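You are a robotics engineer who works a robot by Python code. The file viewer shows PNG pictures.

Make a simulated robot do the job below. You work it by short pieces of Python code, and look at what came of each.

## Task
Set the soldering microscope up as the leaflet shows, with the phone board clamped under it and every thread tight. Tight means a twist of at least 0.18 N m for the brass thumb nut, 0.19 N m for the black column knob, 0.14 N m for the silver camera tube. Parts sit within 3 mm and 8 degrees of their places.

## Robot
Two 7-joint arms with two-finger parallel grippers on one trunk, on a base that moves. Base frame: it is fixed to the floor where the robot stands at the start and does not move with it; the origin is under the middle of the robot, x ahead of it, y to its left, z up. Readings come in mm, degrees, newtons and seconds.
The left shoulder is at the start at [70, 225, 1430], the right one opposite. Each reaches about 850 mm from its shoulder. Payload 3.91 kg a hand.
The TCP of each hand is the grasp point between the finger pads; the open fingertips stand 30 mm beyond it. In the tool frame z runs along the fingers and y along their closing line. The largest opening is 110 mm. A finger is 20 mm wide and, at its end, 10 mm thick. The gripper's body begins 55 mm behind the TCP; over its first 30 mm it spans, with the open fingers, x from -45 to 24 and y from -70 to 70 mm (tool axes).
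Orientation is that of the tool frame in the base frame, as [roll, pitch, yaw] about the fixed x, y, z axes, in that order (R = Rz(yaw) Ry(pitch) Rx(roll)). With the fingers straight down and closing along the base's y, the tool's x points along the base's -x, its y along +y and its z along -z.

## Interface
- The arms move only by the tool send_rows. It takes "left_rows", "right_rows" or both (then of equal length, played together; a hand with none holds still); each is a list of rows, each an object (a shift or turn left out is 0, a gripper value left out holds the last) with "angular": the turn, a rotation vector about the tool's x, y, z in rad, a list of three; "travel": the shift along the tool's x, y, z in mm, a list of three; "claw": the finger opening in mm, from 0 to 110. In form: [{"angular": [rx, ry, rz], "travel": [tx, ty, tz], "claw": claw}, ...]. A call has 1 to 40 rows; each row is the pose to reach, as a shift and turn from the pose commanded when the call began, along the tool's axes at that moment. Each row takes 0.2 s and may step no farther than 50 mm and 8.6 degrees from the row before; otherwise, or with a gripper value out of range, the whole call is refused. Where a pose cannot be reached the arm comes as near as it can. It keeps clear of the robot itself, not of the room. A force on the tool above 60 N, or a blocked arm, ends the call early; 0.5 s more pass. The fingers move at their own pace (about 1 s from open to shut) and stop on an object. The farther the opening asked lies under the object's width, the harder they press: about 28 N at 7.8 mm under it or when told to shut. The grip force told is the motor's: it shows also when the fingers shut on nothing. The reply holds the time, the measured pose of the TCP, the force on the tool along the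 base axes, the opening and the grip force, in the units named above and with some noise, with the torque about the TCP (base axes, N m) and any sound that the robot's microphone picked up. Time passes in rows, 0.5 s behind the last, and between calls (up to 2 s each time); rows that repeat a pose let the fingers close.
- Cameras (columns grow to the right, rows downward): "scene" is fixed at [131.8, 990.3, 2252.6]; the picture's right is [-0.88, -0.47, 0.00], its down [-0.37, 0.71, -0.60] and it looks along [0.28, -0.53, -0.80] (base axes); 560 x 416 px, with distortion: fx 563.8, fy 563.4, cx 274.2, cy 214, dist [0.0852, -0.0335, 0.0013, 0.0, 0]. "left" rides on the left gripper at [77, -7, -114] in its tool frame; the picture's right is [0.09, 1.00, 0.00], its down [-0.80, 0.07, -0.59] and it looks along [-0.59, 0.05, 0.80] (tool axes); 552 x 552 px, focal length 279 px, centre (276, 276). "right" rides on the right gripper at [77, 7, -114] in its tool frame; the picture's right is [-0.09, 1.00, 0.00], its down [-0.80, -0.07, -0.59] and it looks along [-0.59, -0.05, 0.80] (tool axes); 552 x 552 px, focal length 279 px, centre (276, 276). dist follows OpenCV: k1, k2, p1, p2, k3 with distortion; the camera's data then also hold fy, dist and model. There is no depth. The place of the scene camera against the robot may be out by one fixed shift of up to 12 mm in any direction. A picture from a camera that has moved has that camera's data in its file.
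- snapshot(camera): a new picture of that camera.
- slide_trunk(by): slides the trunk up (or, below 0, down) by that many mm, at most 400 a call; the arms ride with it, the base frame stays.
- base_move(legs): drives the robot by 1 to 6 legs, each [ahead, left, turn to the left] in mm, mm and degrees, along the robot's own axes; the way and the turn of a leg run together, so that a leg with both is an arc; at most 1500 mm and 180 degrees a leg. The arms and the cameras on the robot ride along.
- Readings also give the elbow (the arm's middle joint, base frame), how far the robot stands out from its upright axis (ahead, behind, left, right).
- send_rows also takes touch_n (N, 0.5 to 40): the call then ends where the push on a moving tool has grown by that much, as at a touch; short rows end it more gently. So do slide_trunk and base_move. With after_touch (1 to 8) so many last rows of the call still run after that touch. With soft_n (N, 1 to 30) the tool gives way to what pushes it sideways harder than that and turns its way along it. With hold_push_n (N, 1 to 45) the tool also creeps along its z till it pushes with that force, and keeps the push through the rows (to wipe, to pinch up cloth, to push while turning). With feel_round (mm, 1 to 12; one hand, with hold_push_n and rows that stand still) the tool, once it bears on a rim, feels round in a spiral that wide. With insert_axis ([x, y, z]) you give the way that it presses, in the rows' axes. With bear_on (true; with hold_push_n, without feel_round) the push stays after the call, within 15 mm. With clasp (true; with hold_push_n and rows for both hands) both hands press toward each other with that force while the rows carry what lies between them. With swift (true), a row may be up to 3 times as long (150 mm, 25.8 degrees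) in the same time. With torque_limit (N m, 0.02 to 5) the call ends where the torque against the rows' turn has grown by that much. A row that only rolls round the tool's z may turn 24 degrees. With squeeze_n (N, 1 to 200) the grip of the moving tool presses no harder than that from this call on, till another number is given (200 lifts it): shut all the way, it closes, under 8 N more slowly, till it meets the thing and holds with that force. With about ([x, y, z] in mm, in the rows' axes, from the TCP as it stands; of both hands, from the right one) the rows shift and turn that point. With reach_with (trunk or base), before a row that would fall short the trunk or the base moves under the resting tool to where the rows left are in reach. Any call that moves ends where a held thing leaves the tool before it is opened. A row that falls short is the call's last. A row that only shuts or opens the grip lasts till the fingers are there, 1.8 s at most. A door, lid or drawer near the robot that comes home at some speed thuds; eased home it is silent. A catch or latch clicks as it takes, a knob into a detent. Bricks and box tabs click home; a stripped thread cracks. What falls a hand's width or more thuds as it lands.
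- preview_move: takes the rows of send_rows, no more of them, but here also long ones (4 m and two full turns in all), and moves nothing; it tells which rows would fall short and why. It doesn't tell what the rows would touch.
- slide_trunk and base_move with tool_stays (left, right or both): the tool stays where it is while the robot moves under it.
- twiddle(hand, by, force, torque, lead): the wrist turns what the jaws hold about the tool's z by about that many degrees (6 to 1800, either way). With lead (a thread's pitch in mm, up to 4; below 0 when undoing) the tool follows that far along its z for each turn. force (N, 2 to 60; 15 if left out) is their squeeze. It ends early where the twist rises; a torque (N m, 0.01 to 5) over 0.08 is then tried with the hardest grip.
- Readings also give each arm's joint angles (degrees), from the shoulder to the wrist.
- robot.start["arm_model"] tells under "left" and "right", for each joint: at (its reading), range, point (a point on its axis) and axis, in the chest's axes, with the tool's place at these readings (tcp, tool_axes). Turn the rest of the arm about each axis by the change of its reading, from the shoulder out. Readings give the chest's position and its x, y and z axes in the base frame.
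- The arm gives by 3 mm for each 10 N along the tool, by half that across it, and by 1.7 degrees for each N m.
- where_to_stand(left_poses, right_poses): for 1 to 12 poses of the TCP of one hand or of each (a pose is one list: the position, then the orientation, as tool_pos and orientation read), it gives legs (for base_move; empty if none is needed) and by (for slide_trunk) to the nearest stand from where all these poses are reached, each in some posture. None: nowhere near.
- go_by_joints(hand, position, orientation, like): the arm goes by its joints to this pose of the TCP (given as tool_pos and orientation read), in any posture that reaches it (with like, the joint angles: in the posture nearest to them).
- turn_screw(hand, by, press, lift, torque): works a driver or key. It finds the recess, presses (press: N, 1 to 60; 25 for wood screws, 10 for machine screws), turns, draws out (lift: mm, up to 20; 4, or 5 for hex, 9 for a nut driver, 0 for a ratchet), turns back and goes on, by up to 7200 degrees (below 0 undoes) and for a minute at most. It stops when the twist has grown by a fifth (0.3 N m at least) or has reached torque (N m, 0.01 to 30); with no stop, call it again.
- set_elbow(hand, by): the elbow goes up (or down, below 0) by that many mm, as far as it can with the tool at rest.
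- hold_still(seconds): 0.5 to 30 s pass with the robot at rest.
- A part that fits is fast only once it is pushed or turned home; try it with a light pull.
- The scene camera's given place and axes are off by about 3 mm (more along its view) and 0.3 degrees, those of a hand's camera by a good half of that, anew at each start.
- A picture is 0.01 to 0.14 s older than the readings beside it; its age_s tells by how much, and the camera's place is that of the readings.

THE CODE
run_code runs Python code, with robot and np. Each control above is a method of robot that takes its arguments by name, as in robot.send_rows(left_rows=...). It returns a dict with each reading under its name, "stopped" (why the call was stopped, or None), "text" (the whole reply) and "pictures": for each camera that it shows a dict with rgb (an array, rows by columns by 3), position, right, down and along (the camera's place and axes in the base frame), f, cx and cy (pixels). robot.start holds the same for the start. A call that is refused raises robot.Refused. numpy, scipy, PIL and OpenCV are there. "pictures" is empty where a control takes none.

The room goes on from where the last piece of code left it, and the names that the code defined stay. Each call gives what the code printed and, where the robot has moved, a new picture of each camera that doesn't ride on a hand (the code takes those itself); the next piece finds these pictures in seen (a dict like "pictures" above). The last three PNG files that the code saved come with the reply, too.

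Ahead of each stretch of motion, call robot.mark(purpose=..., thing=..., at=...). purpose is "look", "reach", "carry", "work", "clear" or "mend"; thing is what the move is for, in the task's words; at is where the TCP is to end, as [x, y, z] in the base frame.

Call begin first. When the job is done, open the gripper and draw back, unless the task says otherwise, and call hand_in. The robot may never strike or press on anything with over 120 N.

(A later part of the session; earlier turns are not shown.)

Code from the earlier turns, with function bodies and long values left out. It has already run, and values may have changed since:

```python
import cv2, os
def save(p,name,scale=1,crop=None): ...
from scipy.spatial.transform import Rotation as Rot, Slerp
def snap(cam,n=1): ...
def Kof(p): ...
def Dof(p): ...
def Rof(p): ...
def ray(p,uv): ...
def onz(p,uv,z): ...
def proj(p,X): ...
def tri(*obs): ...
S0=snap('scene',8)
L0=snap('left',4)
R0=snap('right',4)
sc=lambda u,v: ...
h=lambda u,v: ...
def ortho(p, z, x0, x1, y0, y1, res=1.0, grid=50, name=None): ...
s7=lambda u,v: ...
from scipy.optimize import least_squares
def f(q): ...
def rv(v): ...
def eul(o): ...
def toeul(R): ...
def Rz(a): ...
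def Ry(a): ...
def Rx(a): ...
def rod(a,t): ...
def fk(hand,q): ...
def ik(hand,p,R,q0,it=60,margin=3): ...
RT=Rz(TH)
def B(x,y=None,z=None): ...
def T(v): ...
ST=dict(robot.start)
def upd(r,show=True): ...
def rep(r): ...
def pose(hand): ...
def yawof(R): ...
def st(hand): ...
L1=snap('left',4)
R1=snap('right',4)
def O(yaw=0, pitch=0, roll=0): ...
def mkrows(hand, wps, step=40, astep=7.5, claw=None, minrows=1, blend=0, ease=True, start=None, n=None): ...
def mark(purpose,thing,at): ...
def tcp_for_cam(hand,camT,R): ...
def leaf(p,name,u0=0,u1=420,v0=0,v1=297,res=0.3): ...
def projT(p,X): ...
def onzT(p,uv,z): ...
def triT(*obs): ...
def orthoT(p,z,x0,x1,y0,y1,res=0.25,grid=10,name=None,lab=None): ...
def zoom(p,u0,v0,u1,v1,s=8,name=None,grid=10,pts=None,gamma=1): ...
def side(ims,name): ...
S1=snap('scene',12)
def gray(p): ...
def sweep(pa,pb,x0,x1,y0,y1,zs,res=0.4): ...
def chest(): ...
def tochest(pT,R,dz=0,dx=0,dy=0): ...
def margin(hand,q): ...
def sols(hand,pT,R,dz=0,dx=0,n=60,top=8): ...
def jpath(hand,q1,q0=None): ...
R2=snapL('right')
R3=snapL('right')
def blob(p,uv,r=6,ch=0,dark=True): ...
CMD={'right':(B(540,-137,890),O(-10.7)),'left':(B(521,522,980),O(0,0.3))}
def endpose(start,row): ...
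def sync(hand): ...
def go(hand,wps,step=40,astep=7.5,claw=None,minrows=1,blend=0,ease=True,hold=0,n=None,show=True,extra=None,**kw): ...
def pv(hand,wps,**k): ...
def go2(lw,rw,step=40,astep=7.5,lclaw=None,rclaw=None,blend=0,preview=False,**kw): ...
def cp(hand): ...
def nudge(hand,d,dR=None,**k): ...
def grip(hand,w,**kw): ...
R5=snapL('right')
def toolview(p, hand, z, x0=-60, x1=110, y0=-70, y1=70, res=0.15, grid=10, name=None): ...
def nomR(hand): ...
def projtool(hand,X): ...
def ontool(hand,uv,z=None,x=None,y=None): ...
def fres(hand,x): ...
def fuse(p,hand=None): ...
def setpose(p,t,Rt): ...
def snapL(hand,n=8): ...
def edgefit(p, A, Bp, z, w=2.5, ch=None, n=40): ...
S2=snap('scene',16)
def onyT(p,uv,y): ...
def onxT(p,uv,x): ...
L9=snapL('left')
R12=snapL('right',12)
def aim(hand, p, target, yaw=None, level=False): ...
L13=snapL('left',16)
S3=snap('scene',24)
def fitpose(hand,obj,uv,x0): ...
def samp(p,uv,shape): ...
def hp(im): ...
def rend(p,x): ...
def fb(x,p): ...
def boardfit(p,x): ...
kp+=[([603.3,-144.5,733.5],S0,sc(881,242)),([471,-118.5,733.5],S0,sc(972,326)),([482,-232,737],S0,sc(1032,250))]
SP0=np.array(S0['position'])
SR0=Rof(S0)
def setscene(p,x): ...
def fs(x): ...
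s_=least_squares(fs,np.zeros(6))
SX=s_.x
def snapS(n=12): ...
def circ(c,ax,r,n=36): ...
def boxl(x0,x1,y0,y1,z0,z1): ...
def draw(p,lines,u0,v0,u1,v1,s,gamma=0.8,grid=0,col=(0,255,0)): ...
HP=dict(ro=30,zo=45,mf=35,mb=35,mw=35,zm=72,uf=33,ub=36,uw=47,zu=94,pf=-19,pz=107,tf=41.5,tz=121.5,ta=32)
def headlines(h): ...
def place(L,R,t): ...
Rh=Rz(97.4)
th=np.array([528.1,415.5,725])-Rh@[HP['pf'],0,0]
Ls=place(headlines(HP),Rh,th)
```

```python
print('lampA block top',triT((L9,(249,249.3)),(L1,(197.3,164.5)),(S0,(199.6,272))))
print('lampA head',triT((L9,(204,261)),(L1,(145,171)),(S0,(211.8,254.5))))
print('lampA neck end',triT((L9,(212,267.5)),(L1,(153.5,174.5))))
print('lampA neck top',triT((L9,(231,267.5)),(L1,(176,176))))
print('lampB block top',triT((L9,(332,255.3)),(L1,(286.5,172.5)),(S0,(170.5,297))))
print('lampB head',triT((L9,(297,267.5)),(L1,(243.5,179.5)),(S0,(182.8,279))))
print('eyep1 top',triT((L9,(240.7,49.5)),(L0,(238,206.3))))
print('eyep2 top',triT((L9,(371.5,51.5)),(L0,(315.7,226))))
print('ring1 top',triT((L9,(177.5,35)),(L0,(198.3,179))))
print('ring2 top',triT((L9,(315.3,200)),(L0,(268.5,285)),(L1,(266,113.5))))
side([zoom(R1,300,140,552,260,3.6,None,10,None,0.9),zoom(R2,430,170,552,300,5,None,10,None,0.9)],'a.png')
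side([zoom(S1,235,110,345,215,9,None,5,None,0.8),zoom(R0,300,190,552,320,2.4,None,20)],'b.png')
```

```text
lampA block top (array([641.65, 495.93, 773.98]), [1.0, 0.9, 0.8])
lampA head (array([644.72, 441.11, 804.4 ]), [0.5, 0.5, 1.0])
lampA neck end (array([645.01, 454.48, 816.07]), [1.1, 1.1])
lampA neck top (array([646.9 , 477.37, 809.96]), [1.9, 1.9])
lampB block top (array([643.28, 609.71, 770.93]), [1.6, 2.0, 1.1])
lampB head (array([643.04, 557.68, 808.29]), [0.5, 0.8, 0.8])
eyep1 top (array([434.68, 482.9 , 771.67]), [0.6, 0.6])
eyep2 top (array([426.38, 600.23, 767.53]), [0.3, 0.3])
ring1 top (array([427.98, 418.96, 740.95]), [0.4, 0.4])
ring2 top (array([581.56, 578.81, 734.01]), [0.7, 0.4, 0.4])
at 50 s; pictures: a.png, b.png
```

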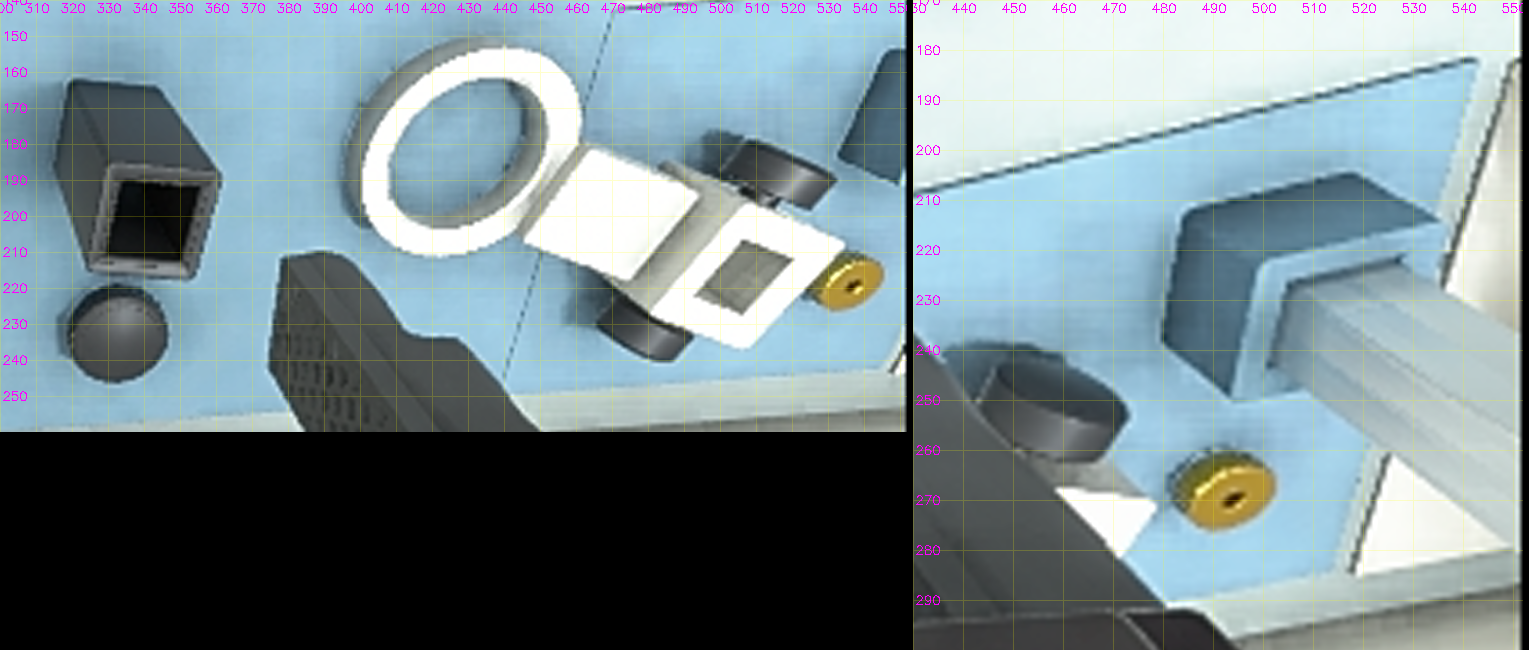

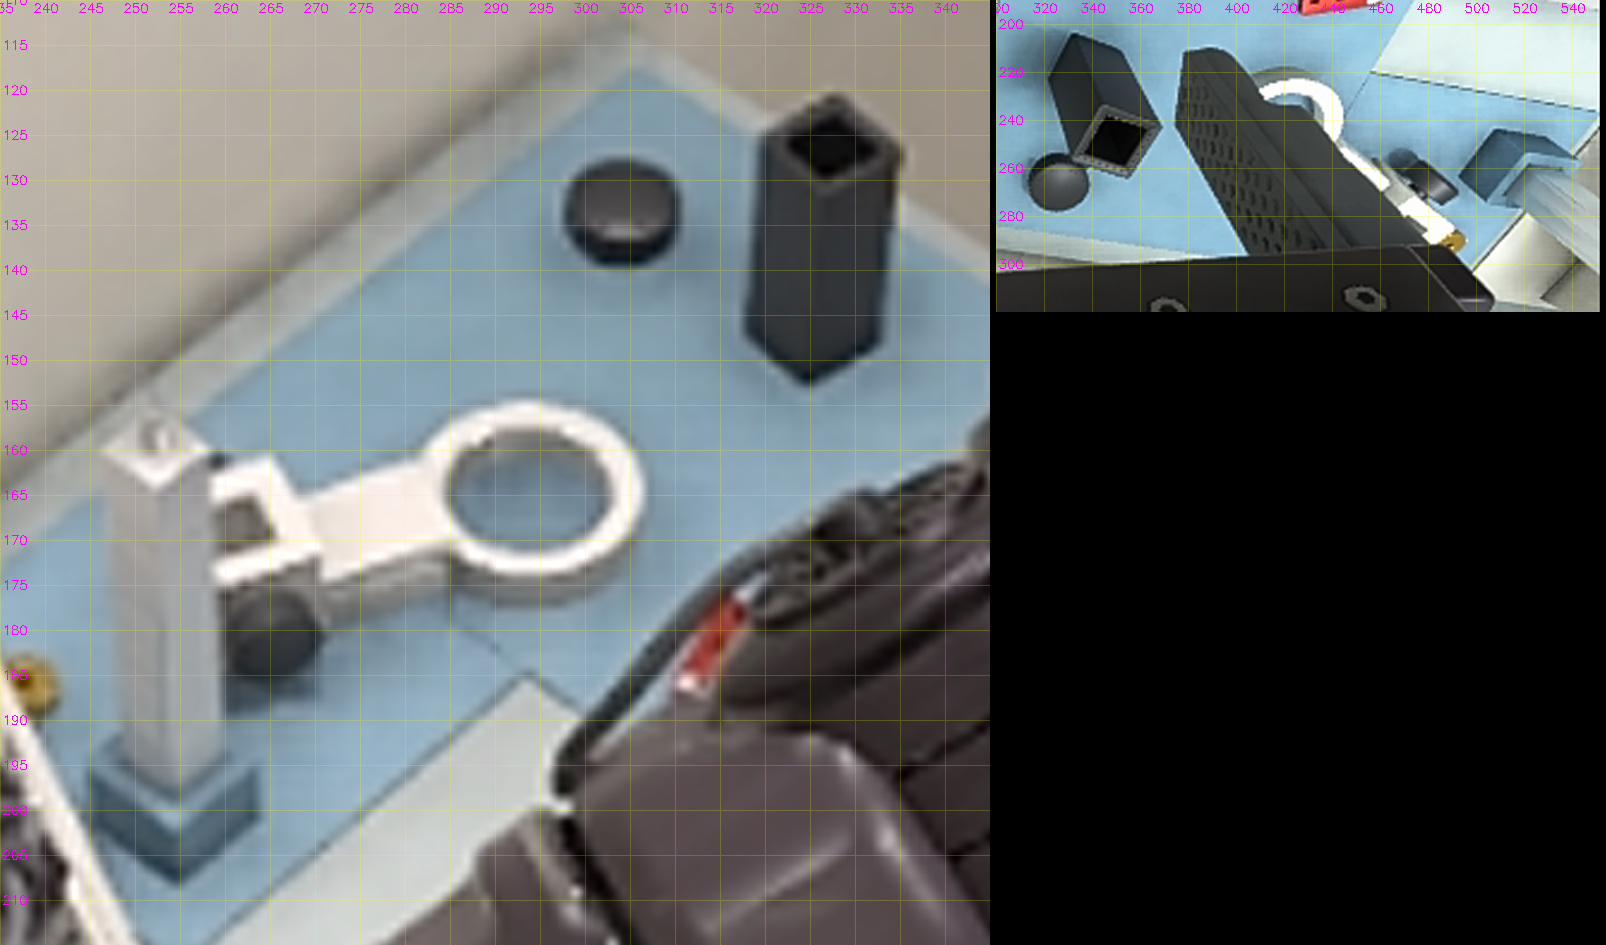

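```python
print('nut2 top',triT((R1,(536.6,219.3)),(R2,(494,270)),(S1,(237.5,185.3))))
print('knob top',triT((R1,(332.7,234)),(R0,(325.7,266.5)),(S1,(304.2,132))))
print('sleeve top',triT((R1,(342.7,201.5)),(R0,(350,248.7)),(S1,(327.3,126))))
print('ring top',triT((R1,(430.5,182.5)),(S1,(293.8,164.3))))
print('block top',triT((R1,(506,217)),(S1,(260.5,168))))
print('stand corner top',triT((R2,(499.5,222)),(S1,(263.8,195.3))))
for uv in[(499.5,222),(536,214),(494,250)]: print(onzT(R2,uv,760))
for uv in[(483.5,212.5),(518,204.3),(479.5,238.5)]: print(onzT(R2,uv,725))
o,d=ray(S1,(252.2,160));print([onzT(S1,(252.2,160),z) for z in(900,920,940)])
print('nut1',triT((R3,(151,137.5)),(R0,(365,40)),(R5,(43.5,204.5))))
print('tube top',triT((R3,(182,213)),(R0,(358,101.5)),(R1,(310,34.5))))
print('redcam top',triT((R3,(395.5,66.5)),(R0,(524.5,79)),(R12,(405.5,198))))
```

```text
nut2 top (array([818.82, 159.61, 737.89]), [0.7, 0.7, 0.4])
knob top (array([ 815.1 , -189.9 ,  737.16]), [0.7, 1.8, 1.9])
sleeve top (array([ 717.39, -194.41,  830.46]), [0.4, 0.6, 0.6])
ring top (array([735.2 , -39.76, 743.92]), [0.7, 0.7])
block top (array([789.26,  73.28, 777.4 ]), [1.0, 1.0])
stand corner top (array([714.  , 139.47, 754.17]), [1.2, 1.2])
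[711.35 135.64 760.  ]
[711.98 181.32 760.  ]
[758.36 136.21 760.  ]
[712.38 134.76 725.  ]
[712.33 181.44 725.  ]
[758.03 135.4  725.  ]
[array([756.97, 142.56, 900.  ]), array([743.88, 155.11, 920.  ]), array([730.78, 167.66, 940.  ])]
nut1 (array([ 480.38, -234.93,  737.55]), [0.3, 0.2, 0.2])
tube top (array([ 542.07, -227.97,  765.64]), [0.4, 1.0, 1.0])
redcam top (array([485.49, -35.83, 762.47]), [0.4, 1.3, 1.2])
at 50 s; pictures: none, as the robot has not moved
```

```python
for nm,uv,k in(('bar low L',(95,317),dict(z=-55)),('bar low R',(473,293.5),dict(z=-55)),('bar up L',(55,371),dict(x=24)),('bar up R',(517,347),dict(x=24)),('bar low L',(95,317),dict(x=24)),('bar low R',(473,293.5),dict(x=24)),('hous L',(65,380),dict(x=24)),('hous R',(510,355),dict(x=24)),('hous L2',(0,458),dict(x=30)),('hous R2',(552,410),dict(x=30)),('neck L',(116,545),dict(x=30)),('neck R',(458,535),dict(x=30)),('fing step',(389,237),dict(x=10)),('fing step in',(377,236),dict(x=10)),('fing up',(430,296),dict(x=10))):
    print(nm,ontool('right',uv,**k))
def gripl(w):
    L=[]
    for sg in(1,-1):
        a,b=sorted([sg*w/2,sg*(w/2+10)]);L+=boxl(-10,10,a,b,10,30)
        a,b=sorted([sg*w/2,sg*(w/2+17)]);L+=boxl(-11,11,a,b,-55,10)
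    L+=boxl(-45,24,-70,70,-85,-55)+boxl(57,97,-25,25,-134,-94)+[circ([0,0,z],[0,0,1],45) for z in(-135,-190)]
    return L
def gripdraw(p,t,R,w,box,s):
    return draw(p,[T(l@R.T+t) for l in gripl(w)],*box,s,0.6)
S4=snapS(16)
t,R=pose('right')
def sbox(p,X,r): 
    u,v=projT(p,X);return (u-r,v-r*1.2,u+r,v+r*1.2)
a=gripdraw(S4,t,R,44,sbox(S4,T(t)+[0,0,110],45),8);b=zoom(S4,*sbox(S4,T(t)+[0,0,110],45),8,None,0,None,0.6)
side([a,b],'a.png')
a=gripdraw(S0,R0['ft'],R0['fR'],110,sbox(S0,T(R0['ft'])+[0,0,110],40),9);b=zoom(S0,*sbox(S0,T(R0['ft'])+[0,0,110],40),9,None,0,None,0.6)
side([a,b],'b.png')
```

```text
bar low L [ 23.42 -53.09 -55.  ]
bar low R [ 22.77  54.54 -55.  ]
bar up L [ 24.   -52.53 -73.72]
bar up R [ 24.    52.79 -74.25]
bar low L [ 24.   -52.46 -55.63]
bar low R [ 24.    53.42 -56.33]
hous L [ 24.   -48.34 -76.37]
hous R [ 24.    50.09 -76.17]
hous L2 [ 30.   -44.33 -94.76]
hous R2 [ 30.    44.53 -90.93]
neck L [  30.    -19.53 -105.5 ]
neck R [  30.     22.93 -105.23]
fing step [10.   51.73  1.18]
fing step in [10.   46.77  2.98]
fing up [ 10.    52.08 -40.91]
at 50 s; pictures: a.png, b.png
```

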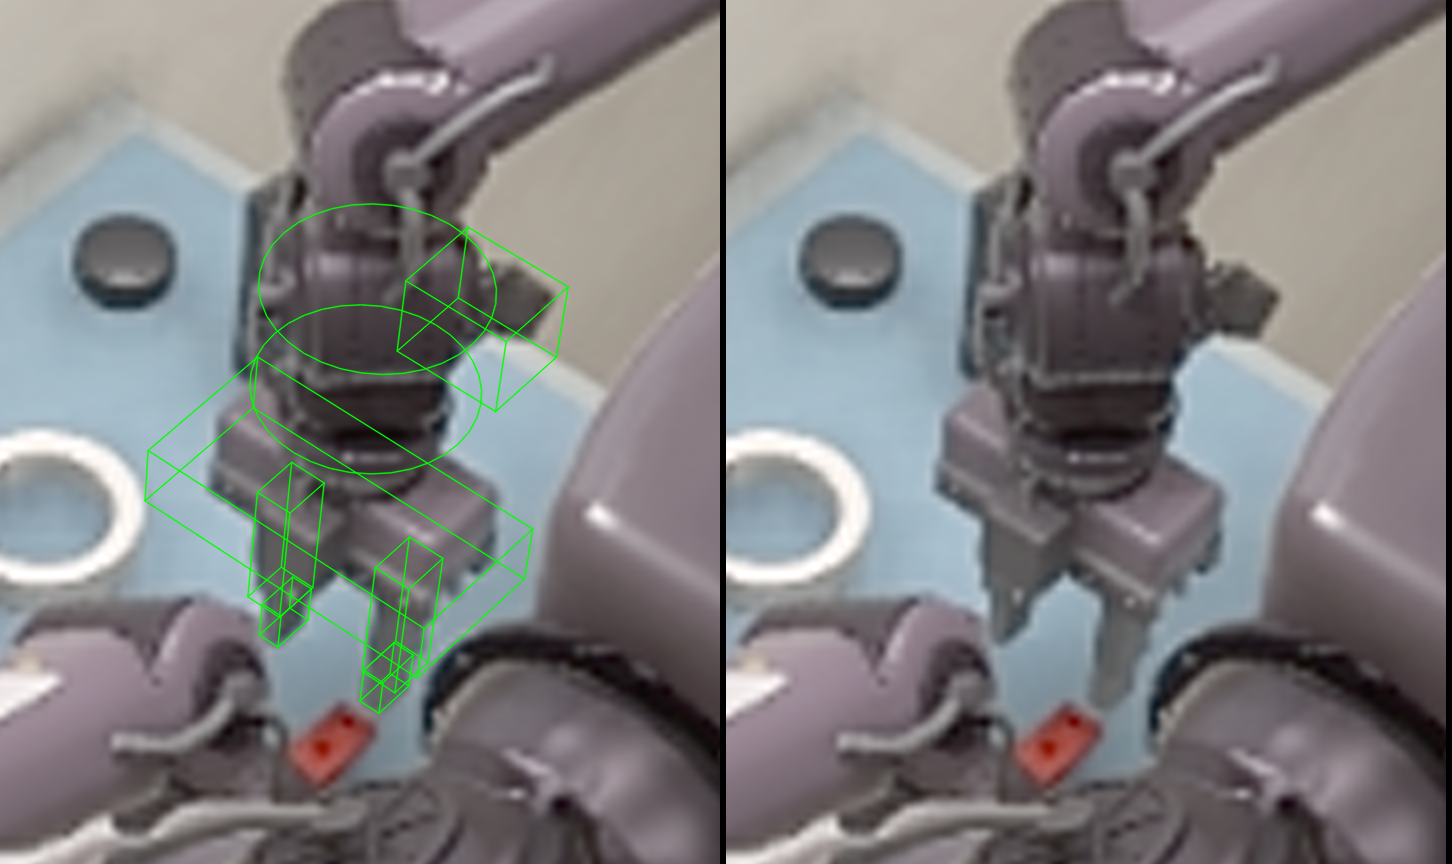

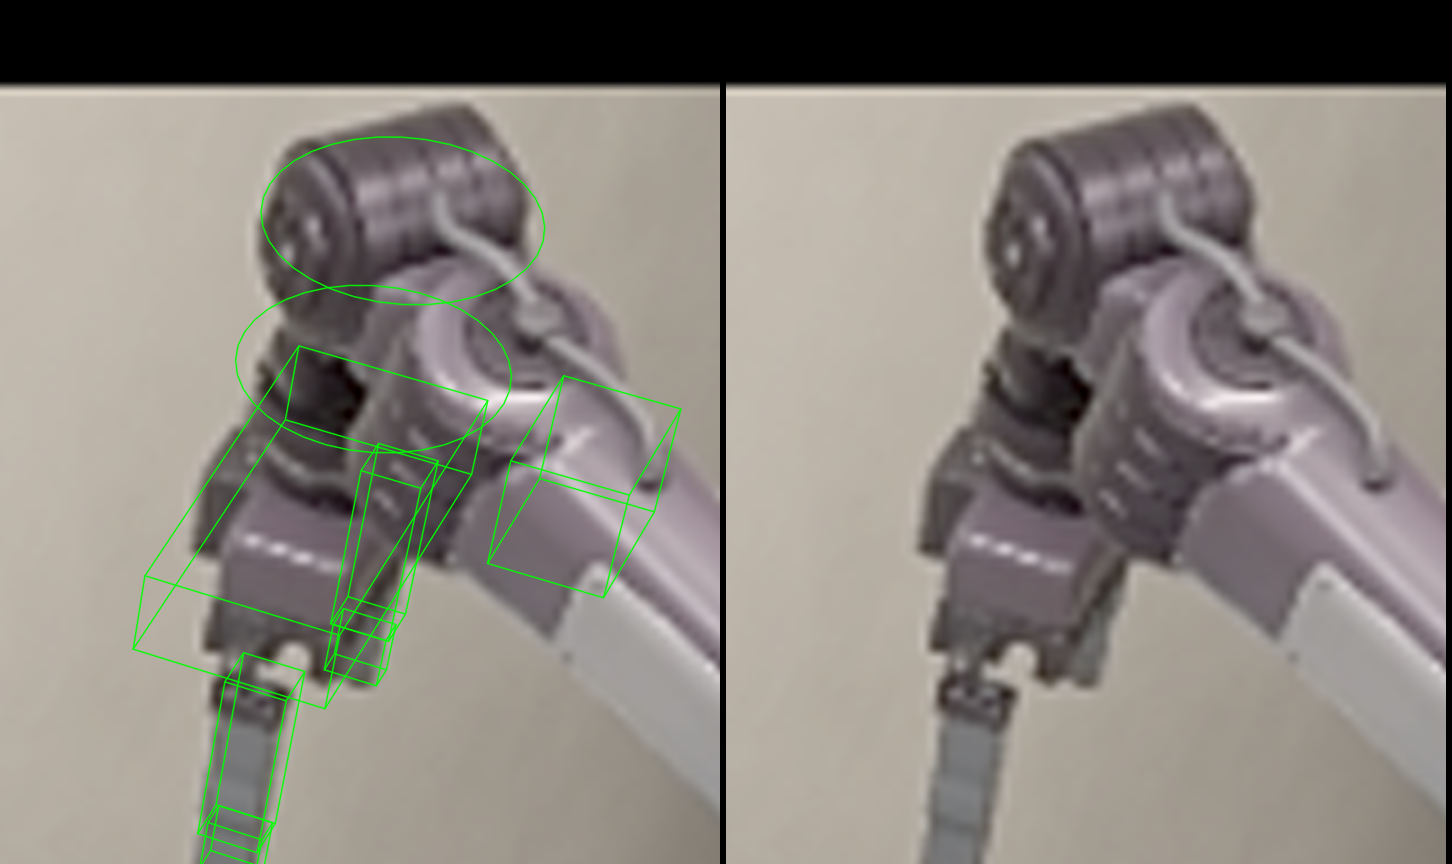

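```python
def boxpts(x0,x1,y0,y1,z0,z1,d=6):
    g=lambda a,b:np.linspace(a,b,max(2,int(np.ceil((b-a)/d))+1))
    X,Y,Z=np.meshgrid(g(x0,x1),g(y0,y1),g(z0,z1),indexing='ij');m=(X==x0)|(X==x1)|(Y==y0)|(Y==y1)|(Z==z0)|(Z==z1)
    return np.stack([X[m],Y[m],Z[m]],-1)
def cylpts(r,z0,z1,c=(0,0),d=6):
    t=np.linspace(0,2*np.pi,max(12,int(2*np.pi*r/d)),endpoint=False);P=[]
    for z in np.linspace(z0,z1,max(2,int((z1-z0)/d)+1)): P.append(np.c_[c[0]+r*np.cos(t),c[1]+r*np.sin(t),np.full(len(t),z)])
    for z in(z0,z1):
        for rr in np.arange(0,r,d): P.append(np.c_[c[0]+rr*np.cos(t),c[1]+rr*np.sin(t),np.full(len(t),z)])
    return np.vstack(P)
def gripparts(w):
    F=[]
    for sg in(1,-1):
        a,b=sorted([sg*w/2,sg*(w/2+10)]);F.append(boxpts(-10,10,a,b,3,30,4))
        a,b=sorted([sg*w/2,sg*(w/2+15)]);F.append(boxpts(-10,10,a,b,-55,3,5))
    hw=max(54,w/2+16)
    return {'fingers':np.vstack(F),'body':np.vstack([boxpts(-25,25,-hw,hw,-75,-55),boxpts(-25,25,-54,54,-105,-75),boxpts(-46,-24,-25,25,-112,-55)]),'camera':boxpts(24,100,-25,25,-140,-97),'wrist':np.vstack([cylpts(35,-150,-105,d=9),cylpts(50,-290,-150,d=12)])}
OBS={}
def obox(name,c,half,R=np.eye(3)): OBS.setdefault(name,[]).append(('b',np.array(c,float),np.array(half,float),R))
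def ocyl(name,c,r,hh,R=np.eye(3)): OBS.setdefault(name,[]).append(('c',np.array(c,float),np.array([r,hh],float),R))
def vbox(name,x,y,hx,hy,z0,z1,yaw=0): obox(name,[x,y,(z0+z1)/2],[hx,hy,(z1-z0)/2],Rz(yaw))
def vcyl(name,x,y,r,z0,z1): ocyl(name,[x,y,(z0+z1)/2],r,(z1-z0)/2)
def sdf(o,P):
    k,c,h_,R=o;Q=(P-c)@R
    q=np.abs(Q)-h_ if k=='b' else np.c_[np.hypot(Q[:,0],Q[:,1])-h_[0],np.abs(Q[:,2])-h_[1]]
    return np.linalg.norm(np.maximum(q,0),axis=1)+np.minimum(q.max(1),0)
def sethead(R,t,name='head'):
    OBS.pop(name,None);h=HP
    ocyl(name,t+R@[0,0,h['zo']/2],h['ro'],h['zo']/2,R)
    obox(name,t+R@[(h['mf']-h['mb'])/2,0,(h['zo']+h['zm'])/2],[(h['mf']+h['mb'])/2,h['mw'],(h['zm']-h['zo'])/2],R)
    obox(name,t+R@[(h['uf']-h['ub'])/2,0,(h['zu']+h['zm'])/2],[(h['uf']+h['ub'])/2,h['uw'],(h['zu']-h['zm'])/2],R)
    ocyl(name,t+R@[h['pf'],0,(h['zu']+h['pz'])/2],17,(h['pz']-h['zu'])/2,R)
    Ra=Ry(h['ta'])
    for sg in(1,-1): ocyl(name,t+R@(np.array([h['tf'],sg*29.6,h['tz']])-Ra@[0,0,22]),17,22,R@Ra)
vbox('table',620,400,270,700,600,725);vbox('wall',1000,300,100,1500,0,2500)
vbox('plate',495.7,189.7,116.5,150.3,725,737.5);vbox('holder',456.3,189.5,29,98,737,748)
for y in(121.8,257.6): vcyl('studs',456.3,y,3,737,765)
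for y in(61.7,317.6): vbox('lampsock',456.5,y,12.3,12.3,737,762.5)
vbox('colsock',580,189.5,25,25,737,786)
vcyl('eyep1',434.7,482.9,18,725,773);vcyl('eyep2',426.4,600.2,18,725,773);vcyl('cup1',428,419,20,725,742);vcyl('cup2',581,578.5,20,725,742)
def setlamp(name,x,y,z0,yaw):
    OBS.pop(name,None);R=Rz(yaw);t=np.array([x,y,z0])
    vbox(name,x,y,13,13,725,z0,yaw);obox(name,t+R@[0,0,22],[5,5,22],R);obox(name,t+R@[0,-22,38],[5,22,10],R);obox(name,t+R@[0,-54,33],[13,17,17],R)
setlamp('lampA',641.6,495.9,773,0);setlamp('lampB',643.3,609.7,773,0)
vbox('colstand',735,158.5,23.5,23.5,725,760);vbox('column',735,158.5,15,15,725,945)
vcyl('nut2',818.8,159.6,13.5,725,738);vcyl('nut1',480.4,-234.9,13.5,725,738);vcyl('knob',815,-190,21,725,745);vbox('sleeve',717.4,-194.4,20,20,725,832,5)
vcyl('tube',542,-228,16,725,768);vcyl('redcam',485.5,-35.8,21,725,770)
vcyl('bracket',735,-40,44,725,745);vbox('bracket',764,20,20,35,725,765,-25.5);vbox('bracket',789.3,73.3,25,25,725,779,-25.5);vbox('bracket',789.3,73.3,44,18,725,772,-25.5)
vbox('clampA',564,-29,11,27,725,731);vbox('clampB',634,-39,11,27,725,731,18)
# leaflet, with the scene camera corrected
BL=onz(S0,s7(412,1160),725);BR=onz(S0,s7(1105,590),725);ex=(BR-BL)/np.linalg.norm(BR-BL); nb=np.cross([0,0,1],ex)
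q=least_squares(f,[100,300]);LU=nb*q.x[0]+np.array([0,0,q.x[1]]);print(T(BL),T(BR),T(LU))
eu=T(ex);ev=T(LU)/np.linalg.norm(LU);obox('leaflet',T((BL+BR+LU)/2),[212,150,3],np.array([eu,ev,np.cross(eu,ev)]).T)
vbox('leaflet',755,T((BL+BR)/2)[1],75,212,725,730)
HP.update(ro=32,zo=46,mf=37,mb=37,zm=72,uf=35,ub=35,zu=94)
Rh=Rz(-4)@np.array([[-1,0,0],[0,0,-1],[0,-1,0.]]).T;print(np.linalg.det(Rh))
th=np.array([529,403,785.]);sethead(Rh,th)
HELD={'left':None,'right':None}
def check(hand,rows,w=None,ignore=(),lim=25,start=None,sub=4):
    p0,R0_=start or CMD[hand];w=ST[hand+'_grip_width'] if w is None else w
    best={};prev=(np.zeros(3),np.zeros(3));wc=w;G=gripparts(w)
    for i,row in enumerate(rows):
        cur=(np.array(row.get('travel',[0,0,0])),np.array(row.get('angular',[0,0,0])))
        wt=row.get('claw',wc);wc=wt;wn=w+np.clip(wt-w,-22,22) if HELD[hand] is None else w
        if wn!=w: w=wn;G=gripparts(w)
        if HELD[hand] is not None: G['held']=HELD[hand]
        sl=Slerp([0,1],Rot.from_rotvec([prev[1],cur[1]]))
        for s in np.arange(1,sub+1)/sub:
            t=T(p0+R0_@(prev[0]+(cur[0]-prev[0])*s));R=RT.T@R0_@sl(s).as_matrix()
            for pn,P in G.items():
                Pw=P@R.T+t;c=Pw.mean(0);rad=np.linalg.norm(Pw-c,axis=1).max()
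                for on,os_ in OBS.items():
                    if on in ignore: continue
                    for o in os_:
                        if sdf(o,c[None])[0]-rad>lim: continue
                        d=sdf(o,Pw).min()
                        if d<best.get((pn,on),(lim,))[0]: best[(pn,on)]=(round(float(d),1),i+1)
        prev=cur
    print('clear:',hand,sorted([(v[0],k[0],k[1],'row %d/%d'%(v[1],len(rows))) for k,v in best.items()]))
    return min([v[0] for v in best.values()],default=lim)
def pv(hand,wps,ignore=(),**k):
    rows=mkrows(hand,wps,start=CMD[hand],**k);r=robot.preview_move(**{hand+'_rows':rows});print(len(rows),'rows:',r['text']);return check(hand,rows,ignore=ignore)
side([draw(S4,place(headlines(HP),Rh,th),235,228,300,290,10),draw(L13,place(headlines(HP),Rh,th),300,0,552,200,3)],'a.png')
for nm,p_,R_ in(('pickA',[528,343,812],RT@Rx(30)@RT.T@O(90)),('setA',[535,498,785],RT@Rx(-60)@RT.T@O(90)),('pickB',[528,343,812],RT@Rx(30)@RT.T@O(-90)),('setB',[535,498,785],RT@Rx(-60)@RT.T@O(-90))):
    print(nm);sols('left',p_,R_,top=5)
```

```text
[697.76 639.78 725.  ] [688.3 222.1 725. ] [153.74  -3.48 255.73]
1.0000000000000002
pickA
   [9, 19, -47, 91, -7, -105, 140] margin 9 elbow [ 124.  309. -282.]
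   [11, 21, -53, 91, 8, -105, 130] margin 9 elbow [ 133.  316. -278.]
   [14, 22, -60, 90, 24, -106, 119] margin 9 elbow [ 146.  320. -273.]
   [7, 14, -37, 89, -35, -107, 159] margin 8 elbow [ 115.  285. -290.]
   [74, 5, -126, 79, -80, -15, -97] margin 3 elbow [350. 237. -93.]
setA
   [51, 55, -117, 59, 0, 63, -148] margin 24 elbow [ 206.  459. -123.]
   [54, 54, -125, 59, 13, 62, -138] margin 22 elbow [ 212.  456. -121.]
   [55, 52, -132, 57, 25, 62, -128] margin 15 elbow [ 219.  451. -123.]
   [37, 49, -77, 45, -60, 56, 164] margin 7 elbow [ 197.  436. -167.]
   [36, 41, -66, 31, -78, 49, 147] margin 5 elbow [ 212.  409. -186.]
pickB
   [10, 20, -50, 92, 0, -105, -44] margin 9 elbow [ 128.  312. -280.]
   [8, 18, -44, 91, -15, -105, -34] margin 9 elbow [ 121.  303. -284.]
   [13, 21, -57, 91, 17, -105, -56] margin 9 elbow [ 140.  318. -275.]
   [74, 5, -127, 80, -80, -14, 83] margin 4 elbow [351. 235. -91.]
   [26, 21, -79, 84, 65, -112, -88] margin 3 elbow [ 194.  312. -256.]
setB
   [45, 55, -101, 57, -24, 62, 13] margin 45 elbow [ 196.  458. -135.]
   [40, 53, -89, 53, -42, 60, -1] margin 41 elbow [ 194.  451. -149.]
   [38, 50, -80, 48, -55, 57, -12] margin 29 elbow [ 195.  441. -161.]
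   [54, 53, -128, 58, 17, 62, 45] margin 19 elbow [ 215.  454. -121.]
   [36, 46, -72, 39, -68, 53, -24] margin 15 elbow [ 201.  426. -176.]
at 50 s; pictures: a.png
```

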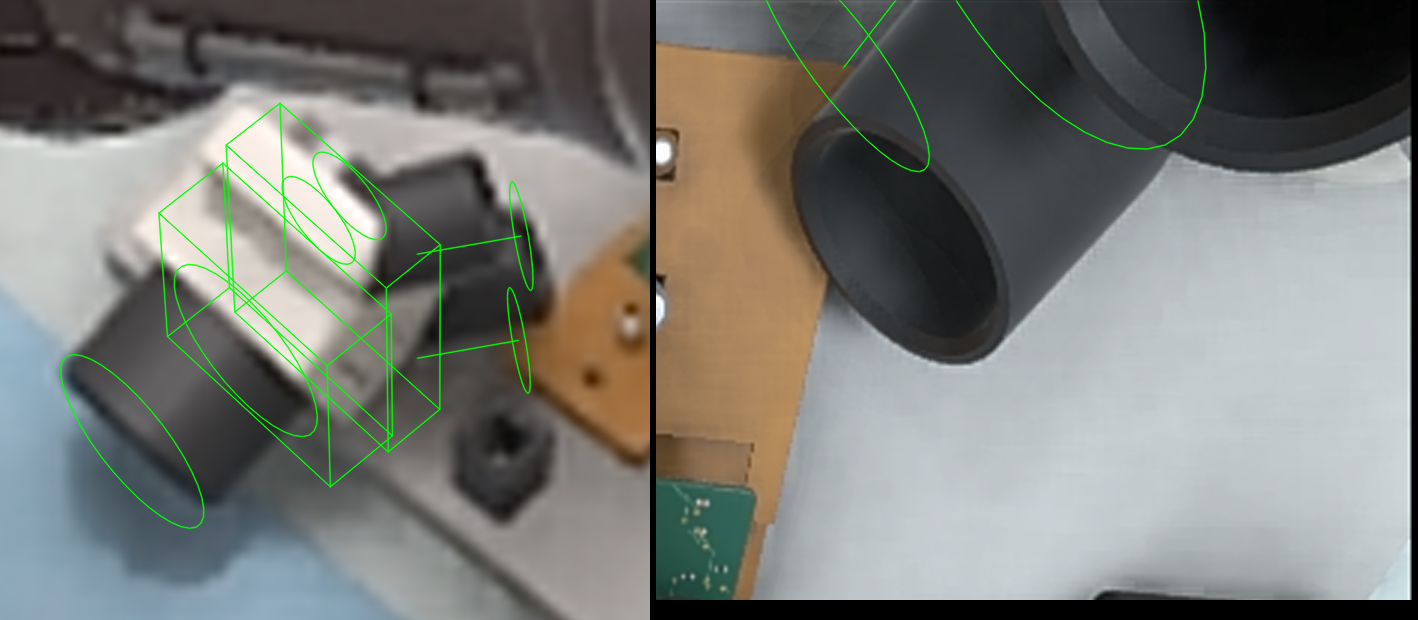

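```python
def slide(by,stay=None):
    z0=ST['trunk travel left (down, up)'][1]
    r=upd(robot.slide_trunk(by=by,tool_stays=stay) if stay else robot.slide_trunk(by=by));dz=z0-ST['trunk travel left (down, up)'][1]
    if abs(dz-by)<2: dz=by
    for hd in('left','right'):
        if stay not in(hd,'both'): CMD[hd]=(CMD[hd][0]+[0,0,dz],CMD[hd][1])
        st(hd)
    print('dz',dz,cp('left'),cp('right'))
mark('clear','phone board',[456,188,843])
slide(70,'right')
OBS.pop('head');sethead(Rh,th+[0,-10,8])
w=[([456,188,900],None),([510,310,950],None)]
pv('left',w,blend=30,claw=105)
```

```text
t 52.1 stopped: None | 
left T [455.37 187.6  841.5 ] rpy [ -0.1  -0.1 -90.3] F [0.51 0.03 0.4 ] M [-0.019, -0.005, 0.01] w 54.2 0.0 q [58, 11, -110, 87, -62, -30, 74]
right T [564.81 -30.8  812.8 ] rpy [ 0.1 -0.1 90.5] F [-0.15  0.17 -0.3 ] M [-0.003, 0.01, -0.02] w 44.6 0.1 q [63, 38, -113, 81, -47, -15, 40]
dz 70 [456.19 187.73 841.76] [564. -29. 815.]
7 rows: every row is in reach
clear: left []
at 52 s; pictures: scene
```

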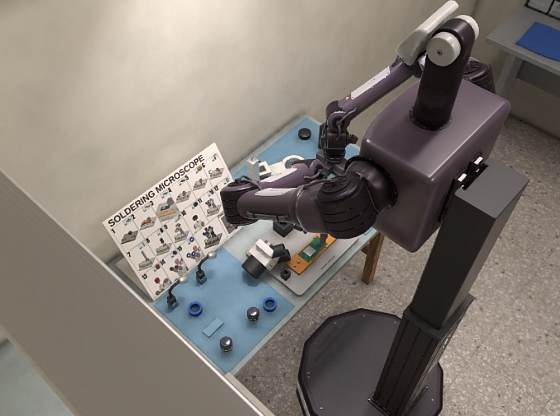

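```python
L19=snapL('left',8)
mark('mend','microscope head',[510,310,950])
go('left',w,blend=30,claw=105)
L20=snapL('left',16);save(L20,'l.png',2)
orthoT(L20,800,440,620,220,430,0.18,10,'a.png',20);
```

```text
fused left [456.21 187.87 841.54] [ -0.03  -0.14 -90.26] cmd [456.19 187.73 841.76] [  0.     0.   -90.15]
t 54.3 stopped: None | left joints allow a turn about the tool's z of: [260.0, -100.0]
left T [507.85 312.39 950.8 ] rpy [  0.3  -0.4 -90.3] F [ 0.01 -0.41 -0.5 ] M [0.002, 0.032, 0.0] w 104.8 0.0 q [71, 37, -103, 110, -71, -22, 70]
  fused left [509.01 311.48 950.66] [  0.25  -0.36 -90.32] cmd [510. 310. 950.] [  0.     0.   -90.15]
at 54 s; pictures: scene, l.png, a.png
```

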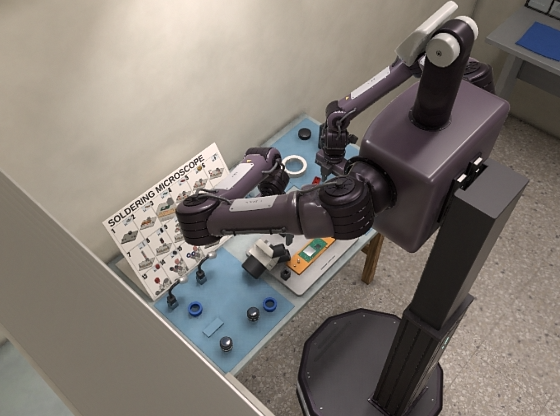

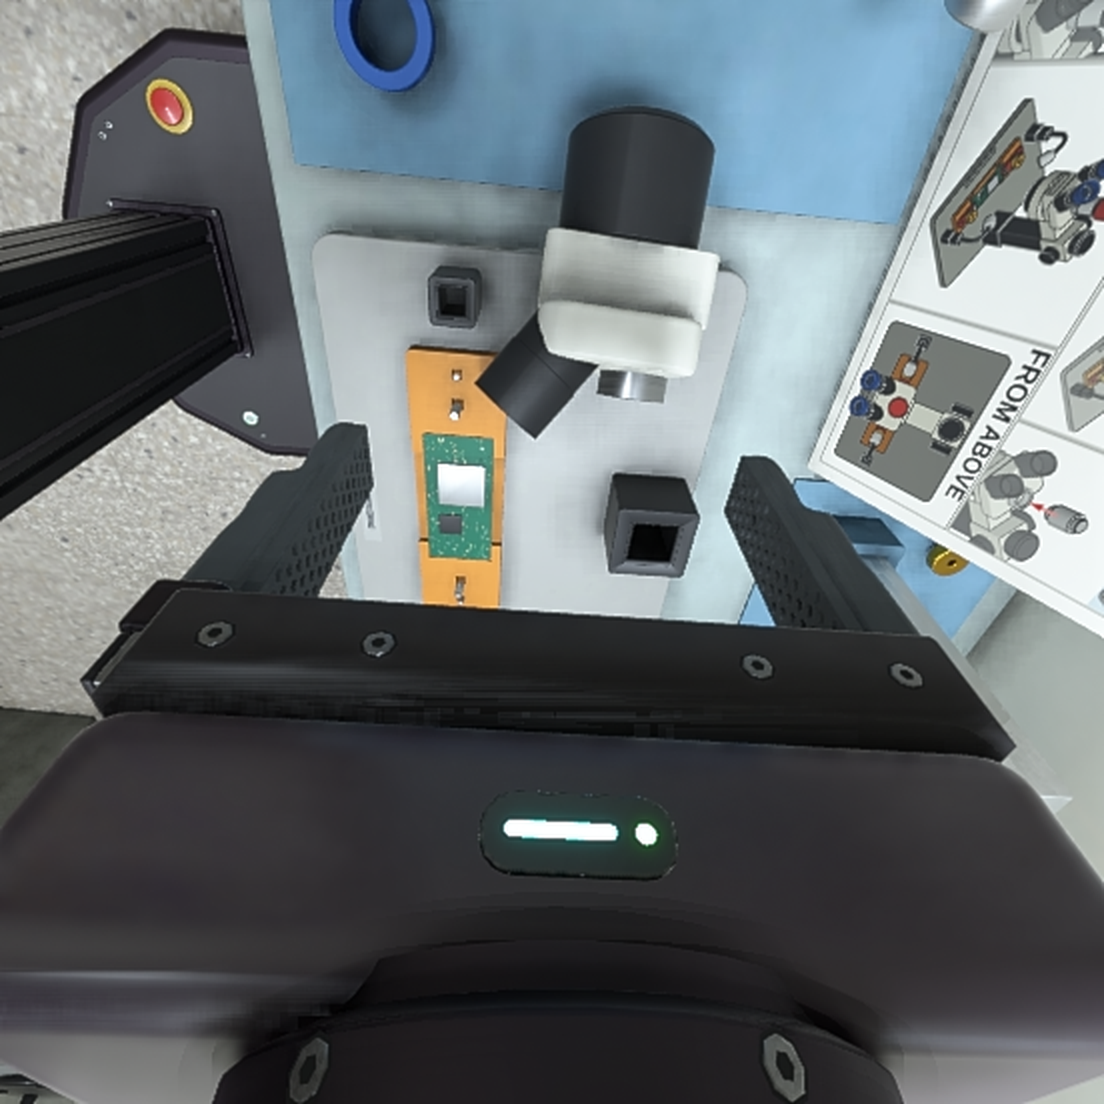

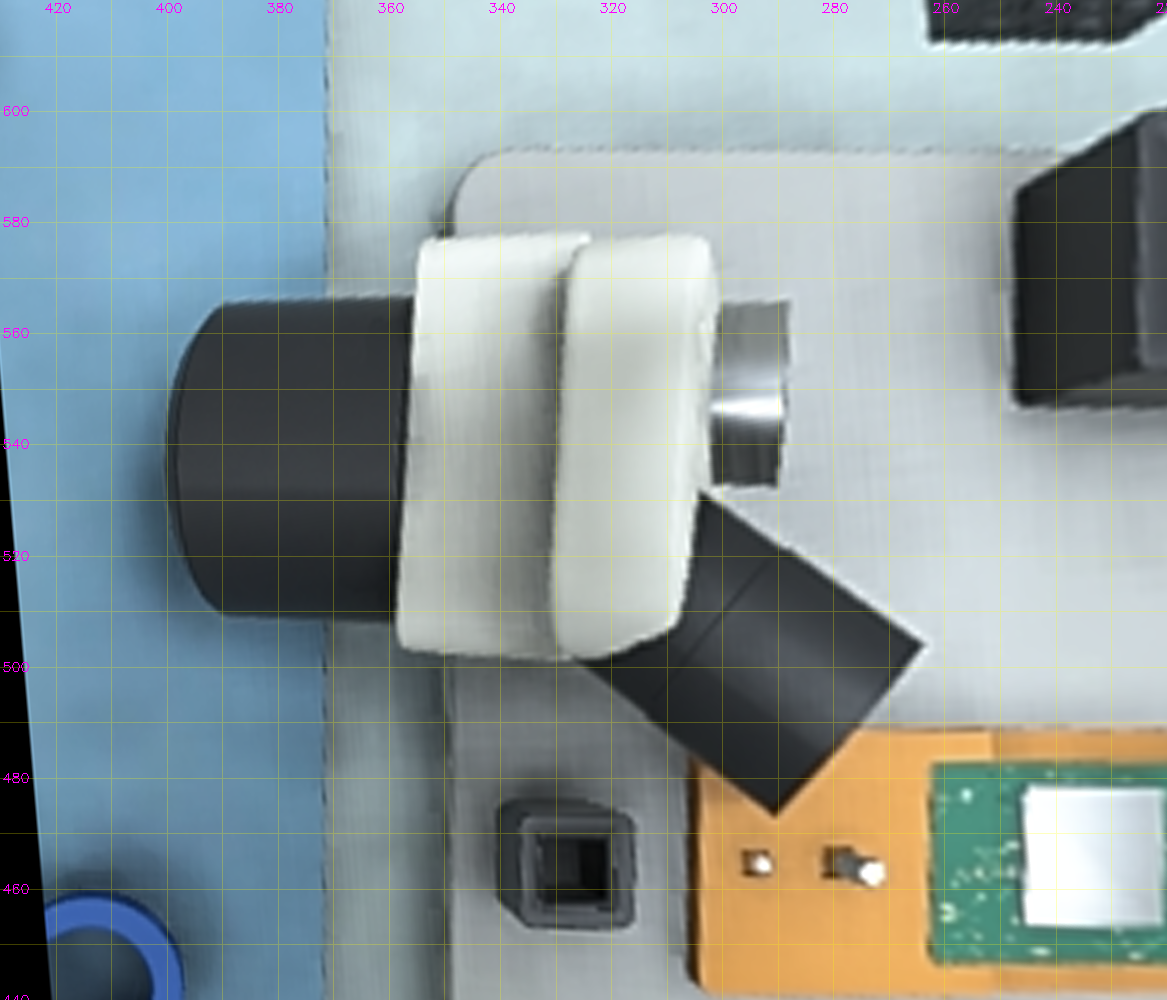

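```python
side([zoom(L20,230,45,370,225,6,None,10,None,0.6),zoom(L13,335,0,552,130,3.6,None,10,None,0.5)],'a.png')
side([zoom(L19,300,0,552,160,3.6,None,10,None,0.5),zoom(S4,235,228,300,290,10,None,5,None,0.6)],'b.png')
```

```text
at 54 s; pictures: a.png, b.png
```

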